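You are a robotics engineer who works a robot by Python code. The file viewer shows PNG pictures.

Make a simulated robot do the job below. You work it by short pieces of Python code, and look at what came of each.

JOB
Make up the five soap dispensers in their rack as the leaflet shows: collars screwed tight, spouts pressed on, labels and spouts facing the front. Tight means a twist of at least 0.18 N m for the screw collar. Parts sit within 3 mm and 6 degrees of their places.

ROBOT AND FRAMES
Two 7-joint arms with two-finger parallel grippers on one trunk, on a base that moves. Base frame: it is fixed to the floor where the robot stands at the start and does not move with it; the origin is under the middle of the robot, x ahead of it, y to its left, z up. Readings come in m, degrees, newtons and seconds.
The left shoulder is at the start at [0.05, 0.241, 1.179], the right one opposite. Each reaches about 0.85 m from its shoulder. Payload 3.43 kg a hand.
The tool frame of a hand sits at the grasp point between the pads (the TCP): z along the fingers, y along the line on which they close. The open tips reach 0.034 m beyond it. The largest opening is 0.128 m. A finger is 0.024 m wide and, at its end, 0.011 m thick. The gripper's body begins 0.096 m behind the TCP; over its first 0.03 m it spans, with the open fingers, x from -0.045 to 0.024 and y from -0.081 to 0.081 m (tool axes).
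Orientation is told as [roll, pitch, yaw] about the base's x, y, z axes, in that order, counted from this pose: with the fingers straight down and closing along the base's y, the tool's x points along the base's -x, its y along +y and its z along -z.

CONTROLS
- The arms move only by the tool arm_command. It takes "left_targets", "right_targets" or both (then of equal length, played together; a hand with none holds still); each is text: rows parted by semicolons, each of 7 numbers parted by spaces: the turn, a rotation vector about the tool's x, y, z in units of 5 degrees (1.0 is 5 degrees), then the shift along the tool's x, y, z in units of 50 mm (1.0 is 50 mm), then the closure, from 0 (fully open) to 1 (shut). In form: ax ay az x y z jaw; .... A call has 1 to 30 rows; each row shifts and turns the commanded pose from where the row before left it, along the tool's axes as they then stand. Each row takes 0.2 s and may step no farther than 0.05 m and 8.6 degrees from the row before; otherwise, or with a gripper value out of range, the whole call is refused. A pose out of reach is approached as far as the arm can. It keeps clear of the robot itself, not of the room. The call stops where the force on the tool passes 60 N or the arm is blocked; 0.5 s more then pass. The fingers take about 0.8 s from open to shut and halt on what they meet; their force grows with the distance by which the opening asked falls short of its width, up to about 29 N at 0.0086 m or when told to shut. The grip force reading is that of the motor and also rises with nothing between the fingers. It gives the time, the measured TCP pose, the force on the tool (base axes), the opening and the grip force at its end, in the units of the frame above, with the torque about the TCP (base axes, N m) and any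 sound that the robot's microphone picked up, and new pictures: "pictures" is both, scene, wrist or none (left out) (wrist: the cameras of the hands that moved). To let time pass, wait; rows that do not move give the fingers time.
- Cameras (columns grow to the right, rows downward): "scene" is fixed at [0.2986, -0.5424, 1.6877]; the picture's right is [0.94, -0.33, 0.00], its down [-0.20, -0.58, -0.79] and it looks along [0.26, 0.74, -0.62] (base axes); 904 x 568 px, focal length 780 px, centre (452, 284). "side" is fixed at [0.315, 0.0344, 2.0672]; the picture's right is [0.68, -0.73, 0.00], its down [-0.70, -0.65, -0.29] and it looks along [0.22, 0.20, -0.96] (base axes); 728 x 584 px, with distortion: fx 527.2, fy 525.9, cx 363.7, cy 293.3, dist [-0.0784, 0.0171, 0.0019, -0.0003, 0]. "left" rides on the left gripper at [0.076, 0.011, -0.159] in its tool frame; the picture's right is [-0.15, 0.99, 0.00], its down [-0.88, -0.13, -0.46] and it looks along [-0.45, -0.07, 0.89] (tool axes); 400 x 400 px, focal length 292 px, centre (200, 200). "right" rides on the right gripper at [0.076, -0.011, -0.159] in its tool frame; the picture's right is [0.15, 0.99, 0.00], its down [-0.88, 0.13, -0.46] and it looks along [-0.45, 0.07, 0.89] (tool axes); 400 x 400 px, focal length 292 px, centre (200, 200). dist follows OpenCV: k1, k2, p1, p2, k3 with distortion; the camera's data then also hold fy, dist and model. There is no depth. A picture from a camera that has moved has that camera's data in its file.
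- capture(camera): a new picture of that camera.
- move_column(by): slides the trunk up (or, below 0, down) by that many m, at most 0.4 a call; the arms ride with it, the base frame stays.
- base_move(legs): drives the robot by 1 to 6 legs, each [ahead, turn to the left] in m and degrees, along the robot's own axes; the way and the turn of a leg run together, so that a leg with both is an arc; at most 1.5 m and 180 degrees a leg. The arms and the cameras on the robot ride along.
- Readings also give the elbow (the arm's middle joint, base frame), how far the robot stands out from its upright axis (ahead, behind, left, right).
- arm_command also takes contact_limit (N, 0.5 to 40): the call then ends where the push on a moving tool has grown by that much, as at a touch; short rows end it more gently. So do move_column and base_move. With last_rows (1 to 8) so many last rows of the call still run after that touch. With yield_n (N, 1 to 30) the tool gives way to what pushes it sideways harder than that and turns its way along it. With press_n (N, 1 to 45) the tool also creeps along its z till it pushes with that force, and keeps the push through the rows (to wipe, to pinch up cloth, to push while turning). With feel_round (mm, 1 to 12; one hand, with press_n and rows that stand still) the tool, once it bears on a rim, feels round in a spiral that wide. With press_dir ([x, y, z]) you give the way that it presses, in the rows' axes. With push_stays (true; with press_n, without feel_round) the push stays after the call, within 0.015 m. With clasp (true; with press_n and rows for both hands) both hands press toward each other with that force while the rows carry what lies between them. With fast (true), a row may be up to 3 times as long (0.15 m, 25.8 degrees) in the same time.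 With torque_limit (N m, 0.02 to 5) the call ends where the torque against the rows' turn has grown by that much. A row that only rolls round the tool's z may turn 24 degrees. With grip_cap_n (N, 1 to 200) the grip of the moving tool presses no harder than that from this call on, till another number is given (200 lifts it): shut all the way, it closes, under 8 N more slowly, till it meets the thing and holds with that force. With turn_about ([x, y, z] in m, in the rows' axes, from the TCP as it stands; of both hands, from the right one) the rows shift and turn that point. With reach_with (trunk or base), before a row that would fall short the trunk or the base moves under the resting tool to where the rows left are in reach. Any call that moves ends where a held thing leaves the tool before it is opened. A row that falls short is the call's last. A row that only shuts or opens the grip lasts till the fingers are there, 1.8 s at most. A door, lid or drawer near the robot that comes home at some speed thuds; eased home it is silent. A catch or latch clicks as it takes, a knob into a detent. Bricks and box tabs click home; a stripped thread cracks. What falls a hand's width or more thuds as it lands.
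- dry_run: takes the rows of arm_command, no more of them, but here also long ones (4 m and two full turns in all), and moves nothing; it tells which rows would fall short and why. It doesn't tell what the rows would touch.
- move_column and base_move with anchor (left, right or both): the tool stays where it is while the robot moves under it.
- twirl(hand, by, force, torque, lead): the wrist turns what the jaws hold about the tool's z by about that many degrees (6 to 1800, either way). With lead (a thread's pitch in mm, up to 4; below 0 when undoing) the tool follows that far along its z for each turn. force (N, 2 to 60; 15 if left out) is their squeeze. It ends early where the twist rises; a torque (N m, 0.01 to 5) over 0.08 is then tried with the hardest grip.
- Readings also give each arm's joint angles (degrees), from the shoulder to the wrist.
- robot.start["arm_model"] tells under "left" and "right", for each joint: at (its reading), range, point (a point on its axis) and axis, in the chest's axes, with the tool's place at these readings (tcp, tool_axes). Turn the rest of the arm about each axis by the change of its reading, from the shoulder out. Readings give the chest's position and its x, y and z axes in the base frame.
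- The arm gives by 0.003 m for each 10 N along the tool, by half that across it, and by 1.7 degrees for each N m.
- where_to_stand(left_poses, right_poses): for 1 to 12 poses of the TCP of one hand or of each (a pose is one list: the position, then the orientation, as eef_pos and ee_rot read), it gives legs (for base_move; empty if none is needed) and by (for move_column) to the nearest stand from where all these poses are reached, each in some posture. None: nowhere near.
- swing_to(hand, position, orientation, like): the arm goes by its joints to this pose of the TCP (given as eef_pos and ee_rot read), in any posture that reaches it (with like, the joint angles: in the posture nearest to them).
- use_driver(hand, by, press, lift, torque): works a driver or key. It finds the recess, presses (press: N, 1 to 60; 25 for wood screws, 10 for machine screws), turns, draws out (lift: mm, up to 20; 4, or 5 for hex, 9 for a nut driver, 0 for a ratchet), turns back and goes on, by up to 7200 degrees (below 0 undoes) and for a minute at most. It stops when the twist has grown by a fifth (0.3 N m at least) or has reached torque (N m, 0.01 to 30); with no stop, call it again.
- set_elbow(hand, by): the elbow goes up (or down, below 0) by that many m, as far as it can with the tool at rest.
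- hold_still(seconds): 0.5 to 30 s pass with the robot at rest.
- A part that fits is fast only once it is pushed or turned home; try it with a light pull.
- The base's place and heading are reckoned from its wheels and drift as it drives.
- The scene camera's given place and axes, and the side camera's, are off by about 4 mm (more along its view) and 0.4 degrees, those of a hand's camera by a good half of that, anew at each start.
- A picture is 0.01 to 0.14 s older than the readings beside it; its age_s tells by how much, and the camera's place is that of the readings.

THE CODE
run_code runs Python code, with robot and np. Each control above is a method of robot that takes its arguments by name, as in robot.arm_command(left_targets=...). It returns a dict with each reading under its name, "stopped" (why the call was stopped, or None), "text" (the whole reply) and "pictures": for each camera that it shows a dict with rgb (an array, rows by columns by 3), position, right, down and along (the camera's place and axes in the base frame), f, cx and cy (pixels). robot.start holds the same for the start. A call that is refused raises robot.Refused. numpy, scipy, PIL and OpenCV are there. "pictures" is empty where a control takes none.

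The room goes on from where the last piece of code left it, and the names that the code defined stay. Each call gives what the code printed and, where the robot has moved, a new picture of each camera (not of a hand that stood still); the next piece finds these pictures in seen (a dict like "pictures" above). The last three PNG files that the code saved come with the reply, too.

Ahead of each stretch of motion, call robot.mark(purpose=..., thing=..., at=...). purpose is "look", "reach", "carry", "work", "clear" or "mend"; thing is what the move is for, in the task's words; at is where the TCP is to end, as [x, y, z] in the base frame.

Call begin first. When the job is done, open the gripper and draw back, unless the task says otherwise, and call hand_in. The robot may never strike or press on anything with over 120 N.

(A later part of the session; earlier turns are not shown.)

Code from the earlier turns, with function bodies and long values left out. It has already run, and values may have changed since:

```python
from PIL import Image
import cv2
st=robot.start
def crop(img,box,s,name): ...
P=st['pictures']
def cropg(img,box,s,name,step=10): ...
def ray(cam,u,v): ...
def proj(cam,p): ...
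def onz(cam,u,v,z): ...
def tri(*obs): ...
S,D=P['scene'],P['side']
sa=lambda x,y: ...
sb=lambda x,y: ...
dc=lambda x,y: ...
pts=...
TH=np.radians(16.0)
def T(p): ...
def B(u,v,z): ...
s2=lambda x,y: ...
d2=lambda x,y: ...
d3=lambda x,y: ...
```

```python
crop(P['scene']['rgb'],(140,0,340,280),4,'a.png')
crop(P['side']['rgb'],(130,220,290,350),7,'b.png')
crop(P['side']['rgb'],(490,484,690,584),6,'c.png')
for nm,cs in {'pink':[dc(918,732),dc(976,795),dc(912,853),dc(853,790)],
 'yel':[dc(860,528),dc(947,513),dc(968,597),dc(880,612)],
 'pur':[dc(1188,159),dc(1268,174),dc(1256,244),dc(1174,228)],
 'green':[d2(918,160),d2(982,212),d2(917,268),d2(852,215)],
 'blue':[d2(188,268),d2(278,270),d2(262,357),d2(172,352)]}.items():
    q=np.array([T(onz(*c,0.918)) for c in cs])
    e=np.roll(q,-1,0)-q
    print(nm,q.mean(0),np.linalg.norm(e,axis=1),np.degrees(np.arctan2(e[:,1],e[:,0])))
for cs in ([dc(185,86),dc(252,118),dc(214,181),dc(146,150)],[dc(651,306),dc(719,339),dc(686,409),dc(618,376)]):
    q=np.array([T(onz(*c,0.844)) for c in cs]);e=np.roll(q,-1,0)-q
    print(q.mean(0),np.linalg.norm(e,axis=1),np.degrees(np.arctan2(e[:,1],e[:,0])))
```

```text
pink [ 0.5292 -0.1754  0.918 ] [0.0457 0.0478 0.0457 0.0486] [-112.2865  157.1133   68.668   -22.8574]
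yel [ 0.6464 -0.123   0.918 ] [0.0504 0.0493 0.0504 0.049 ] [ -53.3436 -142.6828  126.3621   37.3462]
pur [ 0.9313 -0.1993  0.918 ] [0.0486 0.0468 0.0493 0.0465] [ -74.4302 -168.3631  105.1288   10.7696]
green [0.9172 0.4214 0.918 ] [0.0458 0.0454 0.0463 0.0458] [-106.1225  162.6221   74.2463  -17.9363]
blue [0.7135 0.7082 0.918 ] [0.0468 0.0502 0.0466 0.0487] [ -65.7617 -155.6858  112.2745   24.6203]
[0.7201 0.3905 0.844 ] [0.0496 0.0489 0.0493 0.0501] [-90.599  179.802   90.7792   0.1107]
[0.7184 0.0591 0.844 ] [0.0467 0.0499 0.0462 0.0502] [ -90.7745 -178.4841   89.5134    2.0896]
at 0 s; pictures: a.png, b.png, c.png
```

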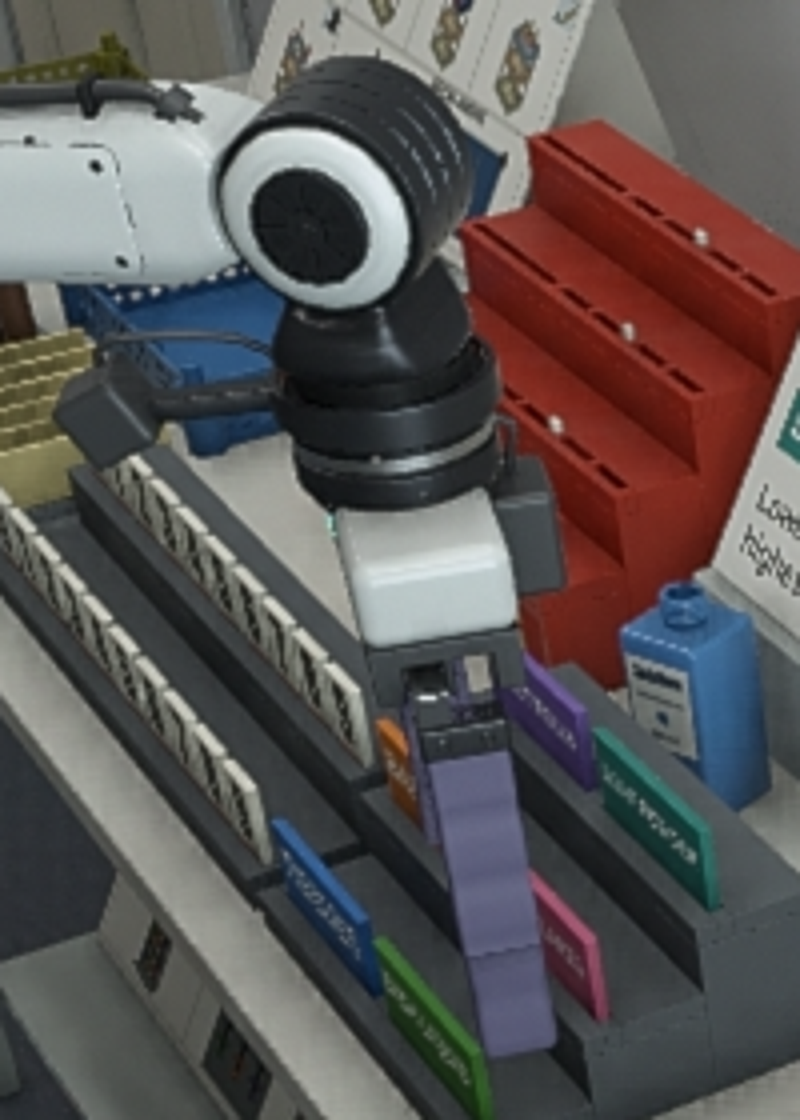

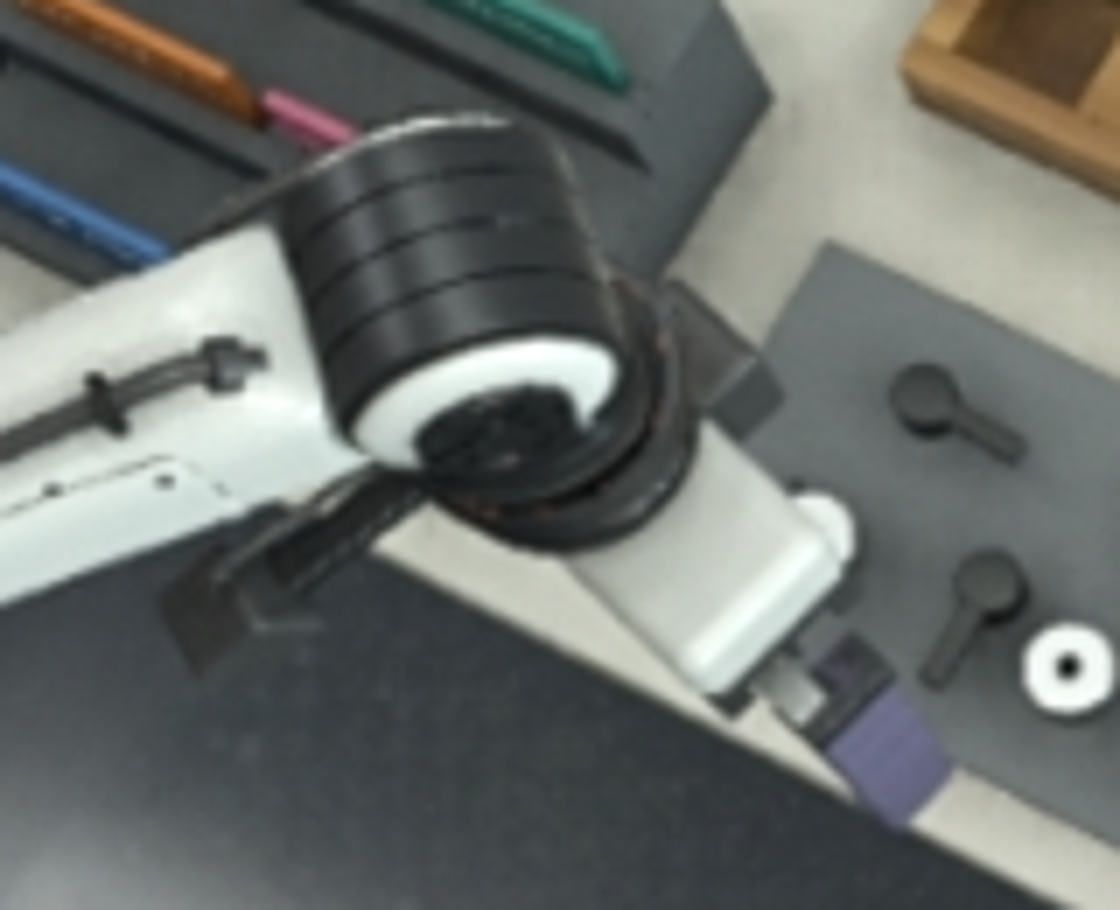

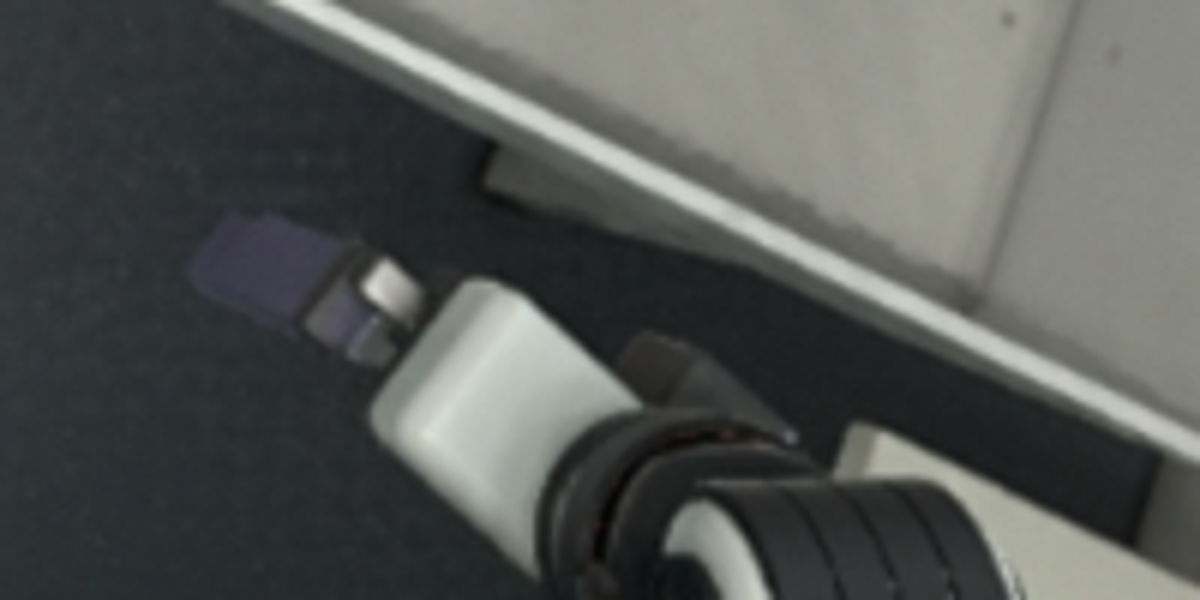

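```python
from scipy.spatial.transform import Rotation as Rot, Slerp
from scipy.optimize import least_squares
R0=np.diag([-1.,1,-1])
def Rof(rpy): return Rot.from_euler('xyz',rpy,degrees=True).as_matrix()@R0
def rpy_of(R): return Rot.from_matrix(R@R0.T).as_euler('xyz',degrees=True)
pL=np.array(st['left_eef_pos']);RL=Rof(st['left_ee_rot'])
s4=lambda x,y:(S,140+x/4,y/4)
d4=lambda x,y:(D,130+x/7,220+y/7)
for nm,o in {'white bot +x':(s4(362,645),d4(715,697)),'white bot -x':(s4(517,622),d4(838,580)),
 'white top +x':(s4(356,580),d4(685,672)),'white top -x':(s4(508,552),d4(822,535)),
 'finger root +x':(s4(430,758),d4(828,755)),'finger root -x':(s4(510,750),d4(895,680)),
 'cam':(s4(55,410),d4(160,600)),'box':(s4(566,585),d4(783,395)),'wrist cap':(s4(310,226),d4(500,430))}.items():
    p,e=tri(*o);print(nm,RL.T@(p-pL),e[0])
# overlay of tool-frame boxes
def draw_pts(cam,ptsets,box,s,name):
    x0,y0,x1,y1=box
    im=np.ascontiguousarray(cv2.resize(cam['rgb'][y0:y1,x0:x1],None,fx=s,fy=s,interpolation=cv2.INTER_CUBIC))
    for ps in ptsets:
        q=np.atleast_2d(proj(cam,ps));q=(q-[x0,y0])*s
        if len(q)==1: cv2.drawMarker(im,tuple(np.round(q[0]).astype(int)),(255,0,0),cv2.MARKER_CROSS,9,1)
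        else: cv2.polylines(im,[np.round(q*16).astype(np.int32)],False,(255,0,0),1,cv2.LINE_AA,4)
    Image.fromarray(im).save(name)
def boxlines(lo,hi):
    x0,y0,z0=lo;x1,y1,z1=hi
    L=[[(x0,y0,z),(x1,y0,z),(x1,y1,z),(x0,y1,z),(x0,y0,z)] for z in (z0,z1)]+[[(x,y,z0),(x,y,z1)] for x in (x0,x1) for y in (y0,y1)]
    return [np.array(l,float) for l in L]
L=boxlines((-0.024,-0.081,-0.126),(0.024,0.081,-0.096))+boxlines((-0.012,-0.075,0.0),(0.012,-0.064,0.034))
L=[l@RL.T+pL for l in L]
draw_pts(S,L,(140,0,340,280),4,'a.png');draw_pts(D,L,(130,220,290,350),7,'b.png')
```

```text
white bot +x [ 0.0224 -0.0599 -0.1144] 0.0013382741236960978
white bot -x [-0.0212 -0.0606 -0.1142] 0.002060907683794402
white top +x [ 0.0219 -0.0579 -0.1352] 0.0001364396431727383
white top -x [-0.0235 -0.0579 -0.1367] 0.0006605455096718977
finger root +x [ 0.0113 -0.08   -0.0833] 0.00042858397675906476
finger root -x [-0.0132 -0.0773 -0.0798] 0.0002946824381534396
cam [ 0.0959  0.0342 -0.1616] 0.002715246178291186
box [-0.0445 -0.0093 -0.0974] 0.00040312212056644046
wrist cap [ 0.0142 -0.0269 -0.2331] 0.00022651661945915865
at 0 s; pictures: a.png, b.png
```

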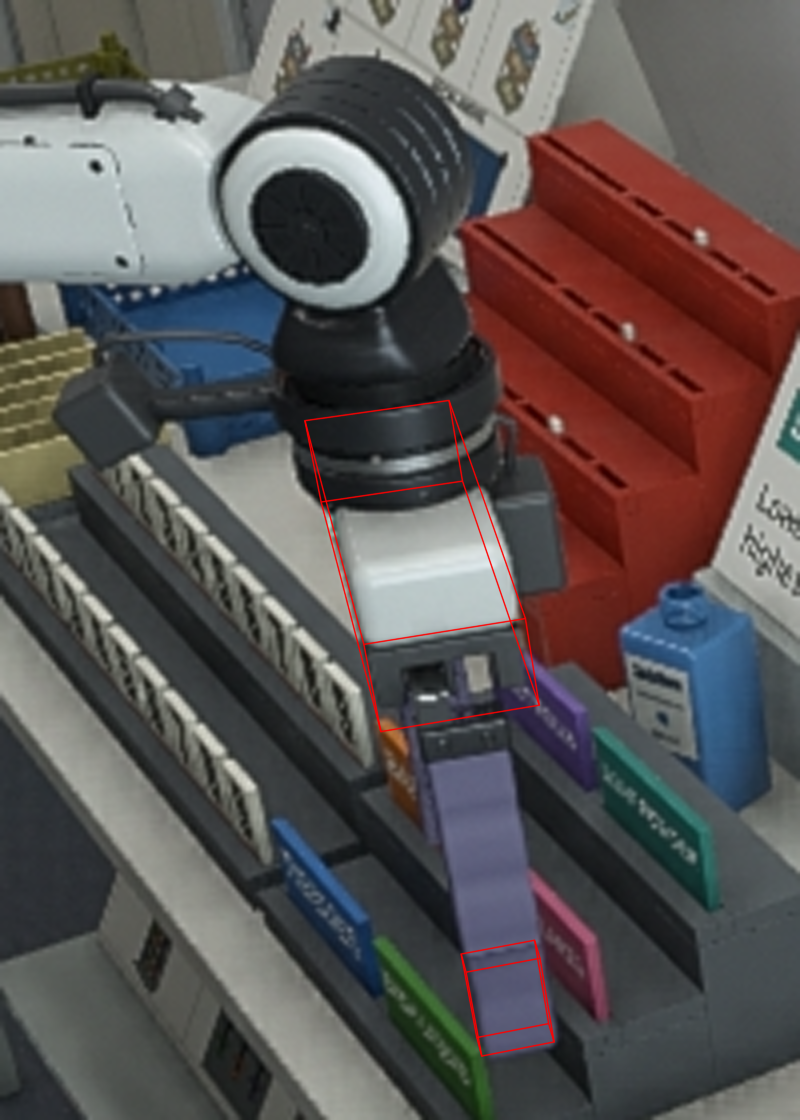

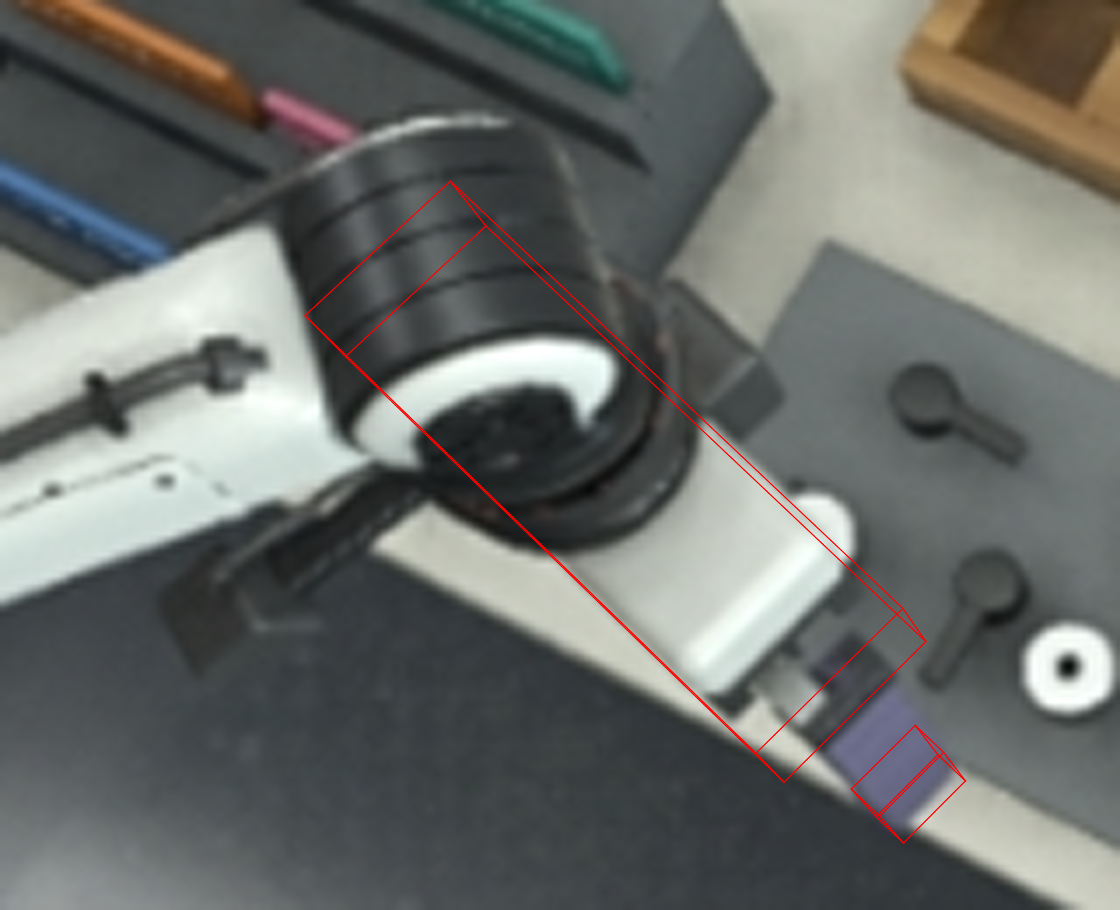

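```python
crop(P['left']['rgb'],(0,0,400,300),3,'a.png')
crop(P['scene']['rgb'],(0,200,460,568),2.5,'b.png')
crop(P['side']['rgb'],(425,305,495,415),10,'c.png')
```

```text
at 0 s; pictures: a.png, b.png, c.png
```

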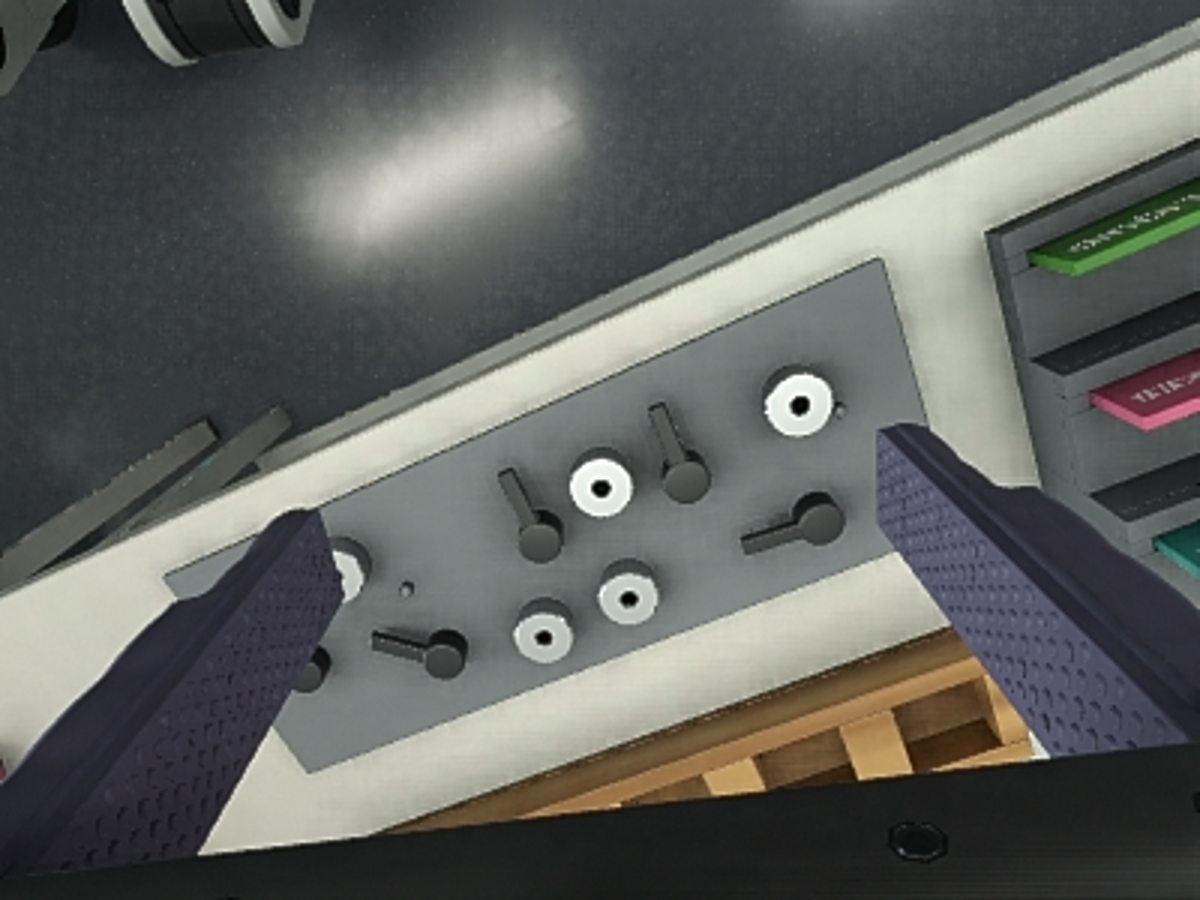

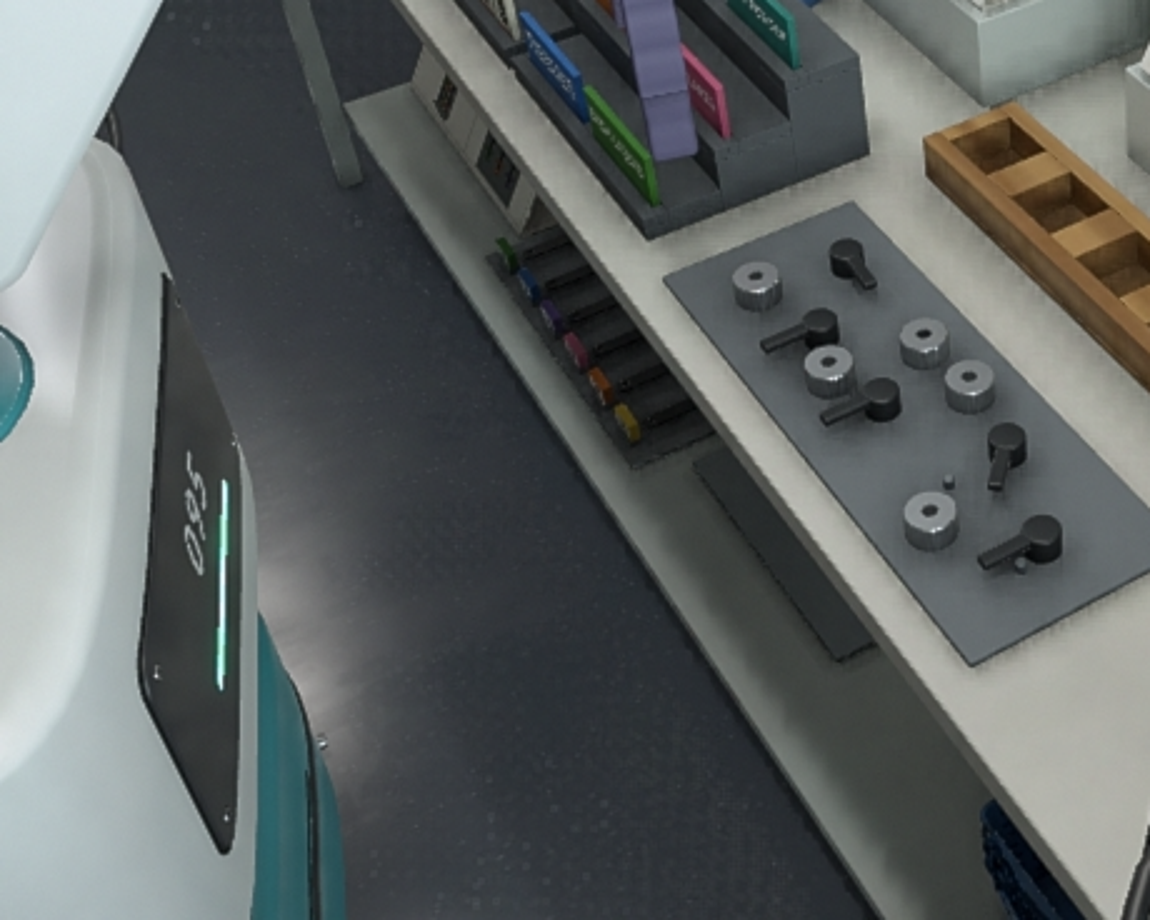

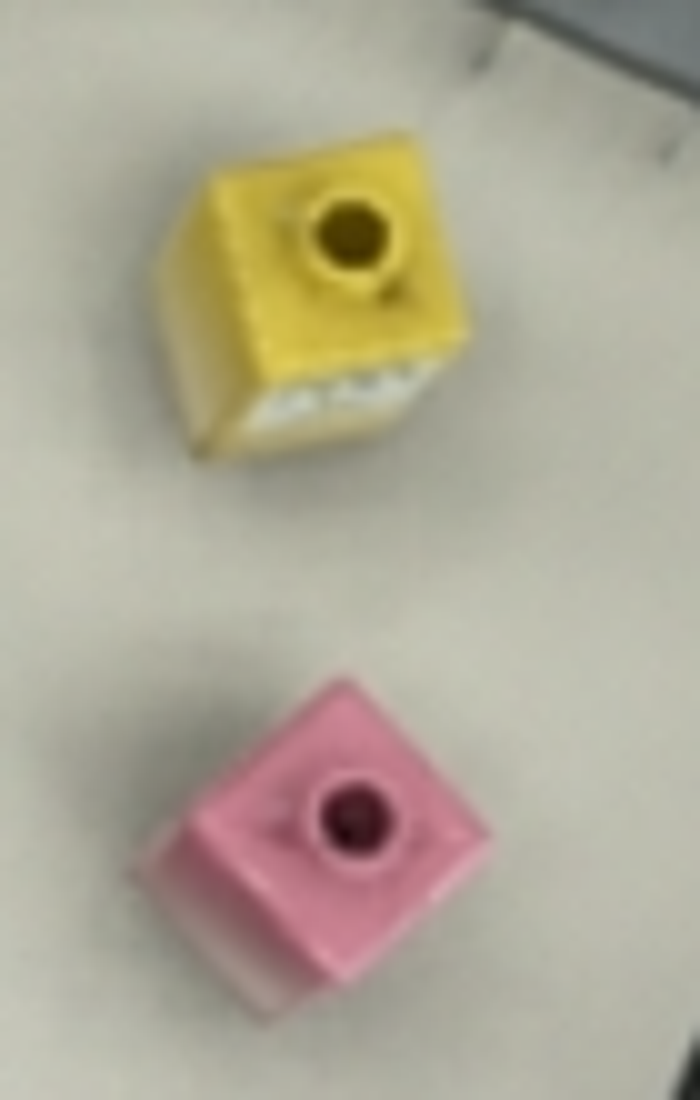

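```python
Lc=P['left'];Rc=P['right']
print('wheel',tri((Lc,178/3,64/3),d3(590,310)),tri((Lc,295/3,45/3),d3(517,238)))
for z in (0.1,0.2,0.25,0.3,0.35,0.4):
    print(z,T(onz(S,345/2.5,200+103/2.5,z)),T(onz(S,880/2.5,200+915/2.5,z)),T(onz(Lc,400,18/3,z)),T(onz(Lc,258/3,458/3,z)))
print('leg',T(onz(Lc,283/3,415/3,0)),T(onz(S,348/2.5,200+185/2.5,0)))
# display on chest
print(tri((S,225/2.5,200+480/2.5),d3(560,488)),tri((S,221/2.5,200+688/2.5),d3(632,566)))
print(tri((S,322/2.5,200+742/2.5),d3(672,556)))
AM=st['arm_model']
def fk(hand,q,full=False):
    m=AM[hand];Rr=np.eye(3);t=np.zeros(3);ps=[]
    for i in range(7):
        pt=np.array(m['point'][i]);ax=np.array(m['axis'][i]);ax/=np.linalg.norm(ax)
        ps.append(Rr@pt+t)
        Ri=Rot.from_rotvec(ax*np.radians(q[i]-m['at'][i])).as_matrix()
        t=t+Rr@(pt-Ri@pt);Rr=Rr@Ri
    p=Rr@np.array(m['tcp'])+t;R=Rr@np.array(m['tool_axes']).T
    return (p,R,np.array(ps)) if full else (p,R)
for h in('left','right'):
    p,R,ps=fk(h,AM[h]['at'],True)
    print(h,np.linalg.norm(ps[3]-ps[1]),np.linalg.norm(ps[5]-ps[3]),np.linalg.norm(p-ps[5]))
    q=list(AM[h]['at']);q[3]=2;p,R,ps=fk(h,q,True);print('max',np.linalg.norm(ps[5]-ps[1]))
    for e in (10,20,30,40,50,60,144):
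        q[3]=e;p,R,ps=fk(h,q,True);print(e,np.linalg.norm(ps[5]-ps[1]).round(3),end='; ')
```

```text
wheel (array([0.1575, 0.0809, 0.4166]), [np.float64(0.0017874217880329752), np.float64(0.0017874217880328744)]) (array([0.1586, 0.182 , 0.4223]), [np.float64(0.0009439287542100781), np.float64(0.0009439287542101002)])
0.1 [0.5424 1.8922 0.1   ] [0.5277 0.337  0.1   ] [0.5289 0.9863 0.1   ] [ 0.5217 -0.2575  0.1   ]
0.2 [0.5169 1.735  0.2   ] [0.5031 0.2777 0.2   ] [0.5156 0.9295 0.2   ] [ 0.509  -0.2073  0.2   ]
0.25 [0.5041 1.6564 0.25  ] [0.4908 0.2481 0.25  ] [0.5089 0.901  0.25  ] [ 0.5026 -0.1822  0.25  ]
0.3 [0.4914 1.5778 0.3   ] [0.4786 0.2185 0.3   ] [0.5022 0.8726 0.3   ] [ 0.4962 -0.1571  0.3   ]
0.35 [0.4786 1.4992 0.35  ] [0.4663 0.1889 0.35  ] [0.4955 0.8441 0.35  ] [ 0.4899 -0.132   0.35  ]
0.4 [0.4659 1.4206 0.4   ] [0.454  0.1592 0.4   ] [0.4889 0.8157 0.4   ] [ 0.4835 -0.1069  0.4   ]
leg [ 0.495  -0.2371  0.    ] [0.5062 1.8435 0.    ]
(array([0.1595, 0.0094, 1.1964]), [np.float64(2.330126889656757e-05), np.float64(2.3301268896520328e-05)]) (array([ 0.1491, -0.0468,  1.1552]), [np.float64(0.0011942353665306633), np.float64(0.0011942353665307162)])
(array([ 0.1695, -0.0607,  1.1323]), [np.float64(0.0047896071336487045), np.float64(0.004789607133648734)])
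left 0.31069813324189766 0.3006716481479423 0.23600002118643973
max 0.6106668330045973
10 0.611; 20 0.608; 30 0.6; 40 0.587; 50 0.57; 60 0.548; 144 0.227; right 0.31060294589716947 0.3006599740570733 0.2360001059321796
max 0.6105556132411136
10 0.611; 20 0.608; 30 0.6; 40 0.587; 50 0.57; 60 0.548; 144 0.227;
at 0 s; pictures: none, as the robot has not moved
```

```python
ZT=0.812
def Rz(a): return Rot.from_euler('z',a,degrees=True).as_matrix()
def bottle_lines(c,yaw,w=0.047,h=0.106,z0=ZT,label=True):
    # c in table frame; yaw = label normal (table frame)
    L=boxlines((-w/2,-w/2,0),(w/2,w/2,h))
    a=np.linspace(0,2*np.pi,25)
    L.append(np.stack([0.0105*np.cos(a),0.0105*np.sin(a),0*a+h+0.016],1))
    if label: L.append(np.array([(w/2,-0.018,0.035),(w/2,0.018,0.035),(w/2,0.018,0.09),(w/2,-0.018,0.09),(w/2,-0.018,0.035),(w/2,0.018,0.09)]))
    return [(l@Rz(yaw).T+[c[0],c[1],z0])@Rz(16).T for l in L]
bot={'pink':((0.531,-0.176),247.5),'yellow':((0.648,-0.123),217),'green':((0.920,0.423),163),'blue':((0.716,0.711),204),'purple':((0.933,-0.2),104)}
allb=sum([bottle_lines(*b) for b in bot.values()],[])
draw_pts(Rc,bottle_lines(*bot['pink']),(300,160,400,310),6,'a.png')
draw_pts(S,allb,(480,330,800,540),4,'b.png')
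draw_pts(D,allb,(140,120,560,420),3,'c.png')
```

```text
at 0 s; pictures: a.png, b.png, c.png
```

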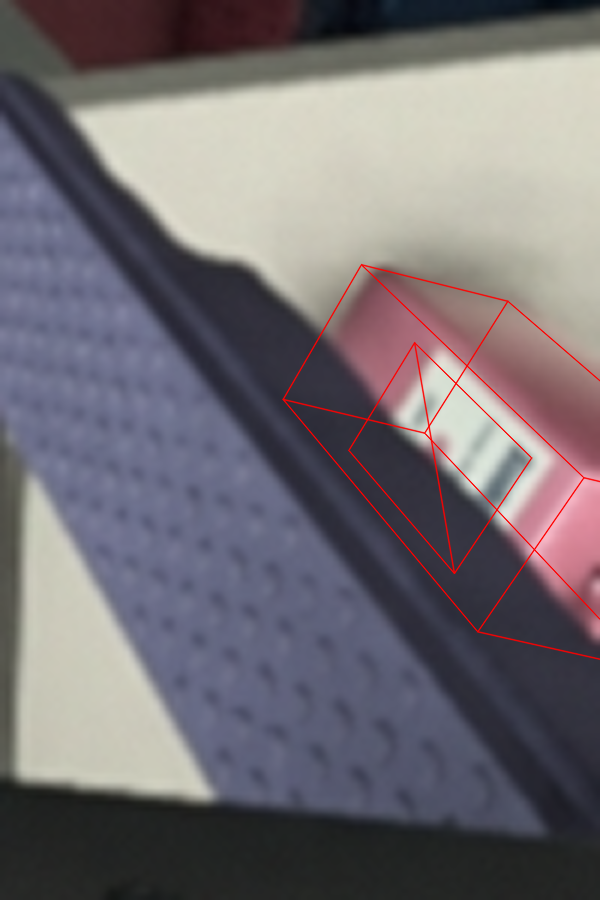

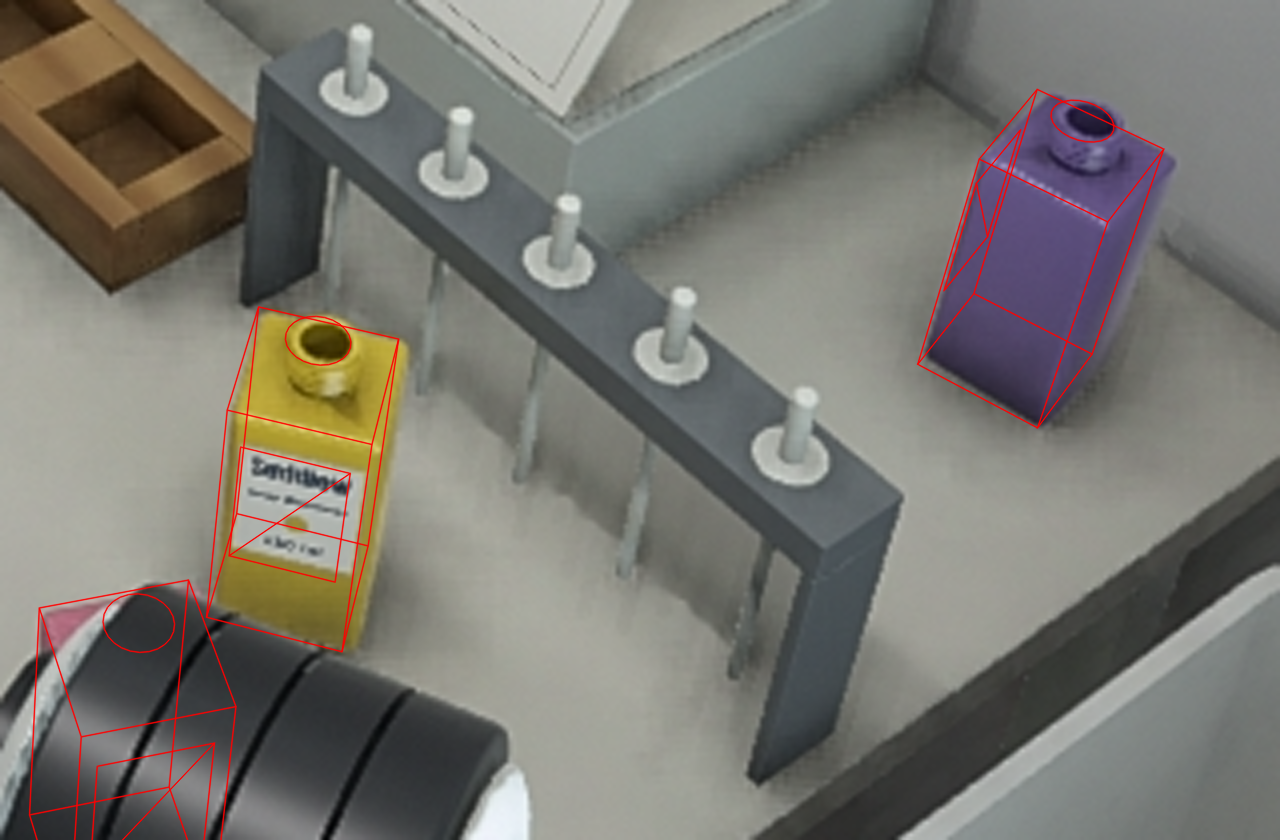

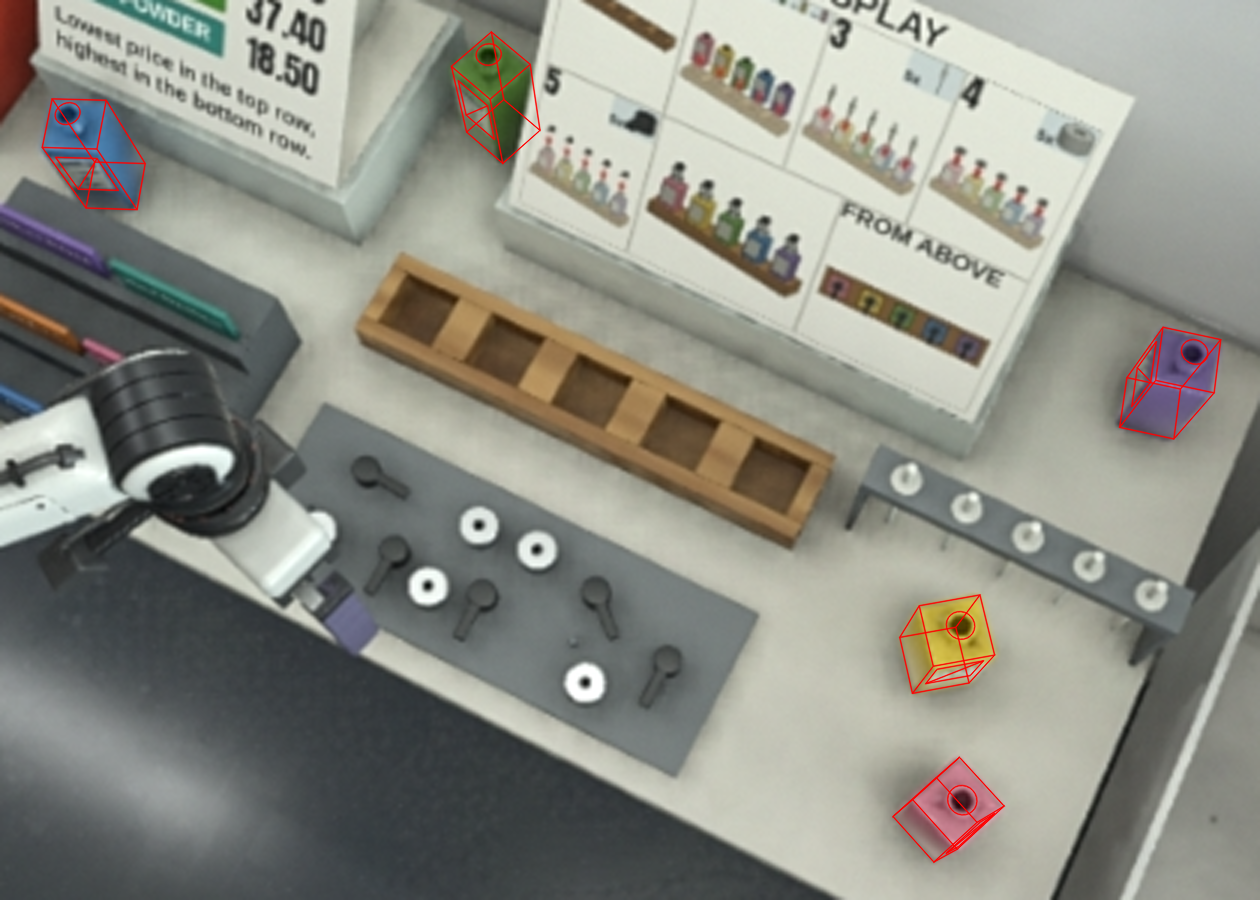

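```python
RT=Rz(16)
def ori(psi,tau=0,flip=False):
    ps,t=np.radians(psi),np.radians(tau)
    z=np.array([np.sin(t)*np.cos(ps),np.sin(t)*np.sin(ps),-np.cos(t)])
    x=np.array([-np.cos(t)*np.cos(ps),-np.cos(t)*np.sin(ps),-np.sin(t)])
    if flip:x=-x
    return np.stack([x,np.cross(z,x),z],1)
def sdbox(p,lo,hi):
    c=(np.array(lo)+hi)/2;h=(np.array(hi)-lo)/2;q=np.abs(p-c)-h
    return np.linalg.norm(np.maximum(q,0),axis=-1)+np.minimum(q.max(-1),0)
def sdboard(p,a,b,v0,v1,th=0.03):
    a=np.array(a);b=np.array(b);d=b-a;Ln=np.linalg.norm(d);d/=Ln;n=np.array([d[1],-d[0]])
    w=p[:,[0,2]]-a
    return sdbox(np.stack([w@d,p[:,1],w@n],1),(0,v0,0),(Ln,v1,th))
OB={'table':lambda p:sdbox(p,(0.444,-0.283,0.77),(1.03,2,0.812)),
'wall':lambda p:1.035-p[:,0],
'leaflet':lambda p:sdboard(p,(0.822,0.896),(0.967,1.161),-0.071,0.354),
'lplinth':lambda p:sdbox(p,(0.816,-0.078,0.8),(1.01,0.363,0.893)),
'price':lambda p:sdboard(p,(0.765,0.895),(0.922,1.158),0.486,0.792),
'pplinth':lambda p:sdbox(p,(0.762,0.477,0.8),(0.957,0.801,0.895)),
'tagrack':lambda p:sdbox(p,(0.47,0.479,0.8),(0.661,0.731,0.90)),
'tags':lambda p:sdbox(p,(0.61,0.48,0.8),(0.635,0.735,0.946)),
'red':lambda p:sdbox(p,(0.72,0.84,0.8),(0.95,1.2,1.03)),
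'stand':lambda p:sdbox(p,(0.718,-0.273,0.8),(0.752,-0.011,0.933)),
'stems':lambda p:sdbox(p,(0.730,-0.248,0.8),(0.740,-0.036,0.963)),
'rack':lambda p:sdbox(p,(0.682,0.02,0.8),(0.76,0.43,0.845))}
def grid(lo,hi,s=0.008):
    g=np.meshgrid(*[np.linspace(a,b,max(2,int((b-a)/s)+2)) for a,b in zip(lo,hi)],indexing='ij')
    p=np.stack([x.ravel() for x in g],1)
    m=(np.isclose(p,lo)|np.isclose(p,hi)).any(1);return p[m]
def cyl(r,z0,z1):
    a=np.linspace(0,2*np.pi,24,endpoint=False)
    return np.array([(r*np.cos(t),r*np.sin(t),z) for t in a for z in np.linspace(z0,z1,5)])
_body=np.vstack([grid((-0.024,-0.062,-0.137),(0.024,0.062,-0.096)),grid((-0.046,-0.02,-0.135),(-0.024,0.02,-0.096)),cyl(0.04,-0.2,-0.137),cyl(0.052,-0.28,-0.195),grid((0.04,-0.012,-0.18),(0.07,0.02,-0.162))])
def handpts(hand,w):
    s=1 if hand=='left' else -1
    f=np.vstack([grid((-0.012,w/2,0),(0.012,w/2+0.011,0.034)),grid((-0.013,w/2,-0.1),(0.013,w/2+0.017,0))])
    return np.vstack([_body,f,f*[1,-1,1],grid((0.066,-0.016,-0.187),(0.106,0.04,-0.15))*[1,s,1]])
def clear(hand,p,R,w,extra=None,skip=(),n=3):
    q=handpts(hand,w)@R.T+p
    if extra is not None:q=np.vstack([q,extra@R.T+p])
    r=sorted([(round(float(f(q).min()),4),k) for k,f in OB.items() if k not in skip]);return r[:n]
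# green: neck grasp
g=np.array([0.920,0.423])
for psi in (-17,0,5,10,20,30):
  for tau in (25,35,45,55):
    out=[]
    for flip in (False,True):
        R=ori(psi,tau,flip)
        # lowest finger corner 3 mm short of the axis, 1.5 mm above shoulder
        corner=np.array([*g,0.9195])-0.003*np.array([np.cos(np.radians(psi)),np.sin(np.radians(psi)),0])
        p=corner-0.034*R[:,2]-0.012*ori(psi,tau)[:,0]
        out.append(clear('left',p,R,0.042,n=2))
    print(psi,tau,out)
```

```text
-17 25 [[(-0.0143, 'price'), (0.0314, 'leaflet')], [(-0.0143, 'price'), (0.029, 'leaflet')]]
-17 35 [[(-0.015, 'price'), (0.0333, 'pplinth')], [(-0.015, 'price'), (0.0333, 'pplinth')]]
-17 45 [[(-0.0144, 'price'), (0.0333, 'pplinth')], [(-0.0144, 'price'), (0.0333, 'pplinth')]]
-17 55 [[(-0.0098, 'price'), (0.0333, 'pplinth')], [(-0.0098, 'price'), (0.0333, 'pplinth')]]
0 25 [[(0.001, 'price'), (0.0134, 'leaflet')], [(0.001, 'price'), (0.0134, 'leaflet')]]
0 35 [[(0.001, 'price'), (0.0294, 'leaflet')], [(0.001, 'price'), (0.0294, 'leaflet')]]
0 45 [[(0.001, 'price'), (0.031, 'leaflet')], [(0.001, 'price'), (0.031, 'leaflet')]]
0 55 [[(0.0091, 'price'), (0.031, 'leaflet')], [(0.0091, 'price'), (0.031, 'leaflet')]]
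5 25 [[(0.0034, 'price'), (0.0083, 'leaflet')], [(0.0034, 'price'), (0.0083, 'leaflet')]]
5 35 [[(0.0054, 'price'), (0.0238, 'leaflet')], [(0.0054, 'price'), (0.0238, 'leaflet')]]
5 45 [[(0.0082, 'price'), (0.026, 'leaflet')], [(0.0082, 'price'), (0.026, 'leaflet')]]
5 55 [[(0.0162, 'price'), (0.0255, 'leaflet')], [(0.0162, 'price'), (0.0255, 'leaflet')]]
10 25 [[(0.0039, 'leaflet'), (0.0063, 'price')], [(0.0039, 'leaflet'), (0.0063, 'price')]]
10 35 [[(0.0103, 'price'), (0.0184, 'leaflet')], [(0.0103, 'price'), (0.0184, 'leaflet')]]
10 45 [[(0.0159, 'price'), (0.021, 'leaflet')], [(0.0159, 'price'), (0.021, 'leaflet')]]
10 55 [[(0.0196, 'leaflet'), (0.0244, 'price')], [(0.0196, 'leaflet'), (0.0244, 'price')]]
20 25 [[(-0.0011, 'leaflet'), (0.0134, 'price')], [(-0.0011, 'leaflet'), (0.0134, 'price')]]
20 35 [[(0.0074, 'leaflet'), (0.0212, 'price')], [(0.0074, 'leaflet'), (0.0212, 'price')]]
20 45 [[(0.0101, 'leaflet'), (0.0317, 'price')], [(0.0101, 'leaflet'), (0.0317, 'price')]]
20 55 [[(0.0075, 'leaflet'), (0.035, 'pplinth')], [(0.0075, 'leaflet'), (0.035, 'pplinth')]]
30 25 [[(-0.0067, 'leaflet'), (0.022, 'price')], [(-0.0067, 'leaflet'), (0.022, 'price')]]
30 35 [[(-0.0043, 'leaflet'), (0.0341, 'price')], [(-0.0043, 'leaflet'), (0.0341, 'price')]]
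30 45 [[(0.0003, 'leaflet'), (0.037, 'pplinth')], [(0.0003, 'leaflet'), (0.037, 'pplinth')]]
30 55 [[(-0.0033, 'leaflet'), (0.037, 'pplinth')], [(-0.0033, 'leaflet'), (0.037, 'pplinth')]]
at 0 s; pictures: none, as the robot has not moved
```

```python
PV=[0.391,0.308,0.2255,0.143,0.060];PU=0.7205
def to_robot(stand,p,R):
    # table-frame pose -> pose in frame of a robot standing at stand=(u,v,heading)
    Rs=Rz(stand[2]);return Rs.T@(np.array(p)-[stand[0],stand[1],0]),Rs.T@R
def wts(stand,hand,poses):
    L=[]
    for p,R in poses:
        pp,RR=to_robot(stand,p,R);L.append([*(pp+[-0.0035,0,0]),*rpy_of(RR)])
    L=[[float(x) for x in l] for l in L]
    r=robot.where_to_stand(**{hand+'_poses':L});return r
def neckpose(c,psi,tau,flip=False,zs=0.9195):
    R=ori(psi,tau,flip)
    corner=np.array([*c,zs])-0.003*np.array([np.cos(np.radians(psi)),np.sin(np.radians(psi)),0])
    return corner-0.034*R[:,2]-0.012*ori(psi,tau)[:,0],R
import time
t=time.time()
r=wts((0.24,0.26,0),'right',[((0.933,-0.2,0.91),ori(14,40))]);print(r,time.time()-t)
r=wts((0.24,0.26,0),'right',[((PU,PV[0],0.92),ori(0,0))]);print(r['text'])
r=wts((0.24,0.26,0),'left',[neckpose((PU,PV[2]),27,42)]);print(r['text'])
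```

```text
{'stopped': None, 'text': 'legs: [[0.0, -45.0], [0.1061, 0.0], [0.0, 45.0]]\nby: 0.0', 'legs': [[0.0, -45.0], [0.1061, 0.0], [0.0, 45.0]], 'by': 0.0, 'pictures': {}} 0.26679539680480957
legs: [[0.0, 45.0], [0.1061, 0.0], [0.0, -45.0]]
by: 0.0
legs: []
by: 0.0
at 0 s; pictures: scene, side
```

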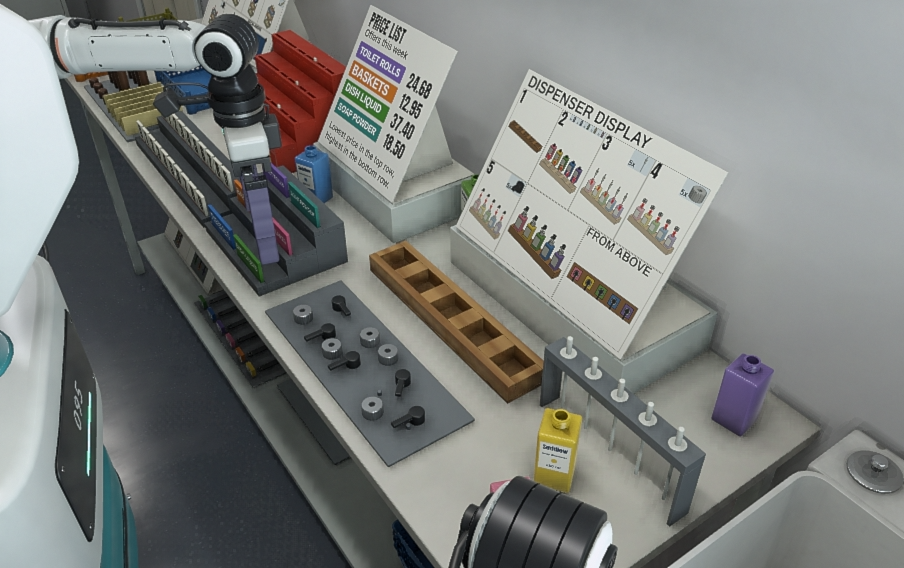

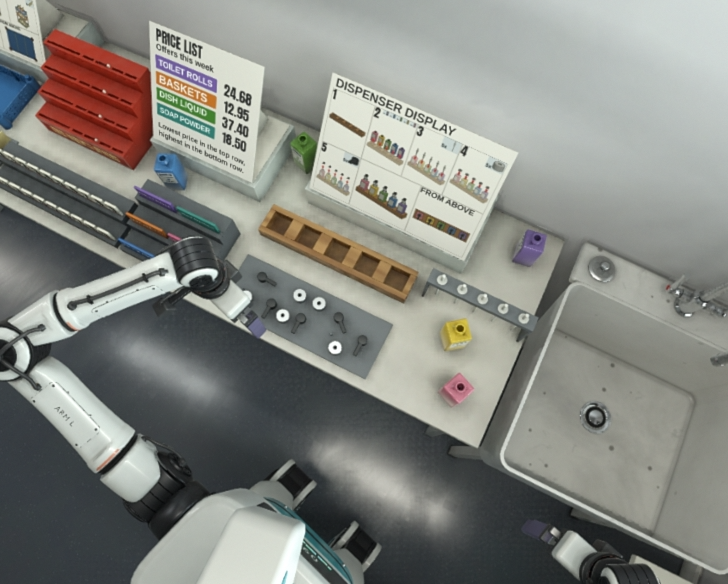

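```python
def _rot(ax,a):
    K=np.array([[0,-ax[2],ax[1]],[ax[2],0,-ax[0]],[-ax[1],ax[0],0]]);return np.eye(3)+np.sin(a)*K+(1-np.cos(a))*K@K
MM={h:dict(pt=np.array(AM[h]['point']),ax=np.array(AM[h]['axis'])/np.linalg.norm(AM[h]['axis'],axis=1)[:,None],at=np.array(AM[h]['at']),rg=np.array(AM[h]['range']),tcp=np.array(AM[h]['tcp']),R=np.array(AM[h]['tool_axes']).T) for h in('left','right')}
def fkj(h,q):
    m=MM[h];Rr=np.eye(3);t=np.zeros(3);ps=[];ax=[]
    for i in range(7):
        ps.append(Rr@m['pt'][i]+t);ax.append(Rr@m['ax'][i])
        Ri=_rot(m['ax'][i],np.radians(q[i]-m['at'][i]));t=t+Rr@(m['pt'][i]-Ri@m['pt'][i]);Rr=Rr@Ri
    p=Rr@m['tcp']+t;ps=np.array(ps);ax=np.array(ax)
    return p,Rr@m['R'],ps,np.vstack([np.cross(ax,p-ps).T,ax.T])
def ik(h,p,R,q0,it=60,mid=0.0):
    q=np.array(q0,float);rg=MM[h]['rg']
    for k in range(it):
        pp,RR,ps,J=fkj(h,q)
        e=np.r_[p-pp,0.25*Rot.from_matrix(R@RR.T).as_rotvec()];J=J*np.array([1,1,1,.25,.25,.25])[:,None]
        if np.linalg.norm(e)<2e-4 and (mid==0 or k>20):break
        Ji=J.T@np.linalg.inv(J@J.T+1e-4*np.eye(6));dq=Ji@e
        if mid:
            x=(q-rg.mean(1))/(np.ptp(rg,axis=1)/2);dq+=(np.eye(7)-Ji@J)@(-mid*x**3)
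        dq=np.degrees(dq);dq*=min(1,20/np.abs(dq).max());q=np.clip(q+dq,rg[:,0],rg[:,1])
    return q,np.linalg.norm(e),ps
CH=np.array([0.004,0,1.178])
def solve(stand,h,p,R,q0=None,dz=0,mid=0.3):
    pp,RR=to_robot(stand,p,R);return ik(h,pp-CH-[0,0,dz],RR,MM[h]['at'] if q0 is None else q0,mid=mid)
for h,ps_ in (('right',((0.933,-0.2,0.91),ori(14,40))),('right',((0.933,-0.2,0.91),ori(14,40,True))),('right',((PU,PV[0],0.92),ori(0,0))),('right',((PU,PV[0],0.92),ori(0,25))),('right',((PU,PV[0],0.92),ori(90,25))),('left',neckpose((PU,PV[2]),27,42)),('left',neckpose(g,10,42))):
    q,e,ps=solve((0.24,0.26,0),h,*ps_);print(h,q.round(0),round(e,4),ps[3],np.linalg.norm(ps[5]-ps[1]).round(3))
```

```text
right [  70.   53.  -71.   55.  -90.   47. -172.] 0.1168 [ 0.2423 -0.4772 -0.0618] 0.56
right [ 73.  53. -76.  54. -86.  46. -19.] 0.0 [ 0.2434 -0.4779 -0.055 ] 0.561
right [  91.  -16.  -97.   52.  -84.   85. -113.] 0.0002 [ 0.3427 -0.1374  0.0037] 0.566
right [  97.  -12. -105.   79. -106.   76.  -85.] 0.0001 [ 0.348  -0.159   0.0304] 0.497
right [  83.    4.  -88.   75.  -88.   66. -172.] 0.1271 [ 0.3583 -0.2455 -0.0378] 0.507
left [-66. 147.  64. 113.  76. -90. 154.] 0.3388 [0.3    0.395  0.1016] 0.368
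left [-66. 147.  50.  90.  62. -52.  95.] 0.116 [0.3004 0.3972 0.0974] 0.459
at 0 s; pictures: none, as the robot has not moved
```

```python
def ok(stand,hand,poses):
    try:
        r=wts(stand,hand,poses)
    except Exception as e: return 'E'
    return 'Y' if (r.get('legs')==[] and abs(r.get('by') or 0)<1e-6) else ('z%.2f'%r['by'] if r.get('legs')==[] else '-')
tests={
'pur40':('right',[((0.933,-0.2,0.915),ori(14,40,True))]),
'pur50':('right',[((0.933,-0.2,0.915),ori(14,50,True))]),
'pink0':('right',[((PU,PV[0],0.92),ori(0,0,True))]),
'pink25':('right',[((PU,PV[0],0.92),ori(0,25,True))]),
'pink90_25':('right',[((PU,PV[0],0.92),ori(90,25,True))]),
'pump1v':('right',[((PU,PV[0],0.98),ori(45,0,True)),((PU,PV[0],1.1),ori(45,0,True))]),
'pump1t':('right',[((PU,PV[0],0.98),ori(45,25,True)),((PU,PV[0],1.1),ori(45,25,True))]),
'pump5':('right',[((0.735,-0.243,0.97),ori(0,0,True)),((0.735,-0.243,1.09),ori(0,0,True))]),
'grL':('left',[neckpose(g,10,42,True),neckpose((PU,PV[2]),27,42,True)]),
'grR':('right',[neckpose(g,10,42,True)]),
'blueLv':('left',[((PU,PV[3],0.92),ori(0,0,True))]),
'blueLt':('left',[((PU,PV[3],0.92),ori(0,25,True))]),
'c3L':('left',[((PU,PV[2],0.96),ori(0,0,True))]),
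'matL':('left',[((0.515,0.267,0.85),ori(0,0,True))]),
'matR':('right',[((0.502,0.117,0.85),ori(0,0,True))])}
print(list(tests))
for stand in [(0.24,0.22,0),(0.24,0.26,0),(0.24,0.30,0),(0.24,0.22,8),(0.24,0.26,8),(0.22,0.24,0),(0.26,0.26,0)]:
    print(stand,[ok(stand,*t) for t in tests.values()])
```

```text
['pur40', 'pur50', 'pink0', 'pink25', 'pink90_25', 'pump1v', 'pump1t', 'pump5', 'grL', 'grR', 'blueLv', 'blueLt', 'c3L', 'matL', 'matR']
(0.24, 0.22, 0) ['-', '-', '-', '-', '-', '-', '-', '-', 'Y', '-', '-', 'Y', 'Y', 'Y', 'Y']
(0.24, 0.26, 0) ['-', '-', '-', '-', '-', '-', 'Y', '-', 'Y', '-', '-', 'Y', '-', 'Y', 'Y']
(0.24, 0.3, 0) ['-', '-', '-', 'Y', 'Y', '-', 'Y', '-', 'Y', '-', '-', '-', '-', 'Y', 'Y']
(0.24, 0.22, 8) ['-', 'z-0.10', '-', '-', '-', '-', 'Y', 'Y', 'Y', '-', '-', 'Y', '-', 'Y', 'Y']
(0.24, 0.26, 8) ['-', '-', '-', 'Y', 'Y', '-', 'Y', '-', '-', '-', '-', '-', '-', 'Y', '-']
(0.22, 0.24, 0) ['-', '-', '-', '-', '-', '-', '-', '-', 'Y', '-', '-', 'Y', '-', 'Y', 'Y']
(0.26, 0.26, 0) ['-', '-', '-', 'Y', 'Y', '-', 'Y', '-', 'Y', '-', '-', 'Y', 'Y', 'Y', 'Y']
at 0 s; pictures: scene, side
```

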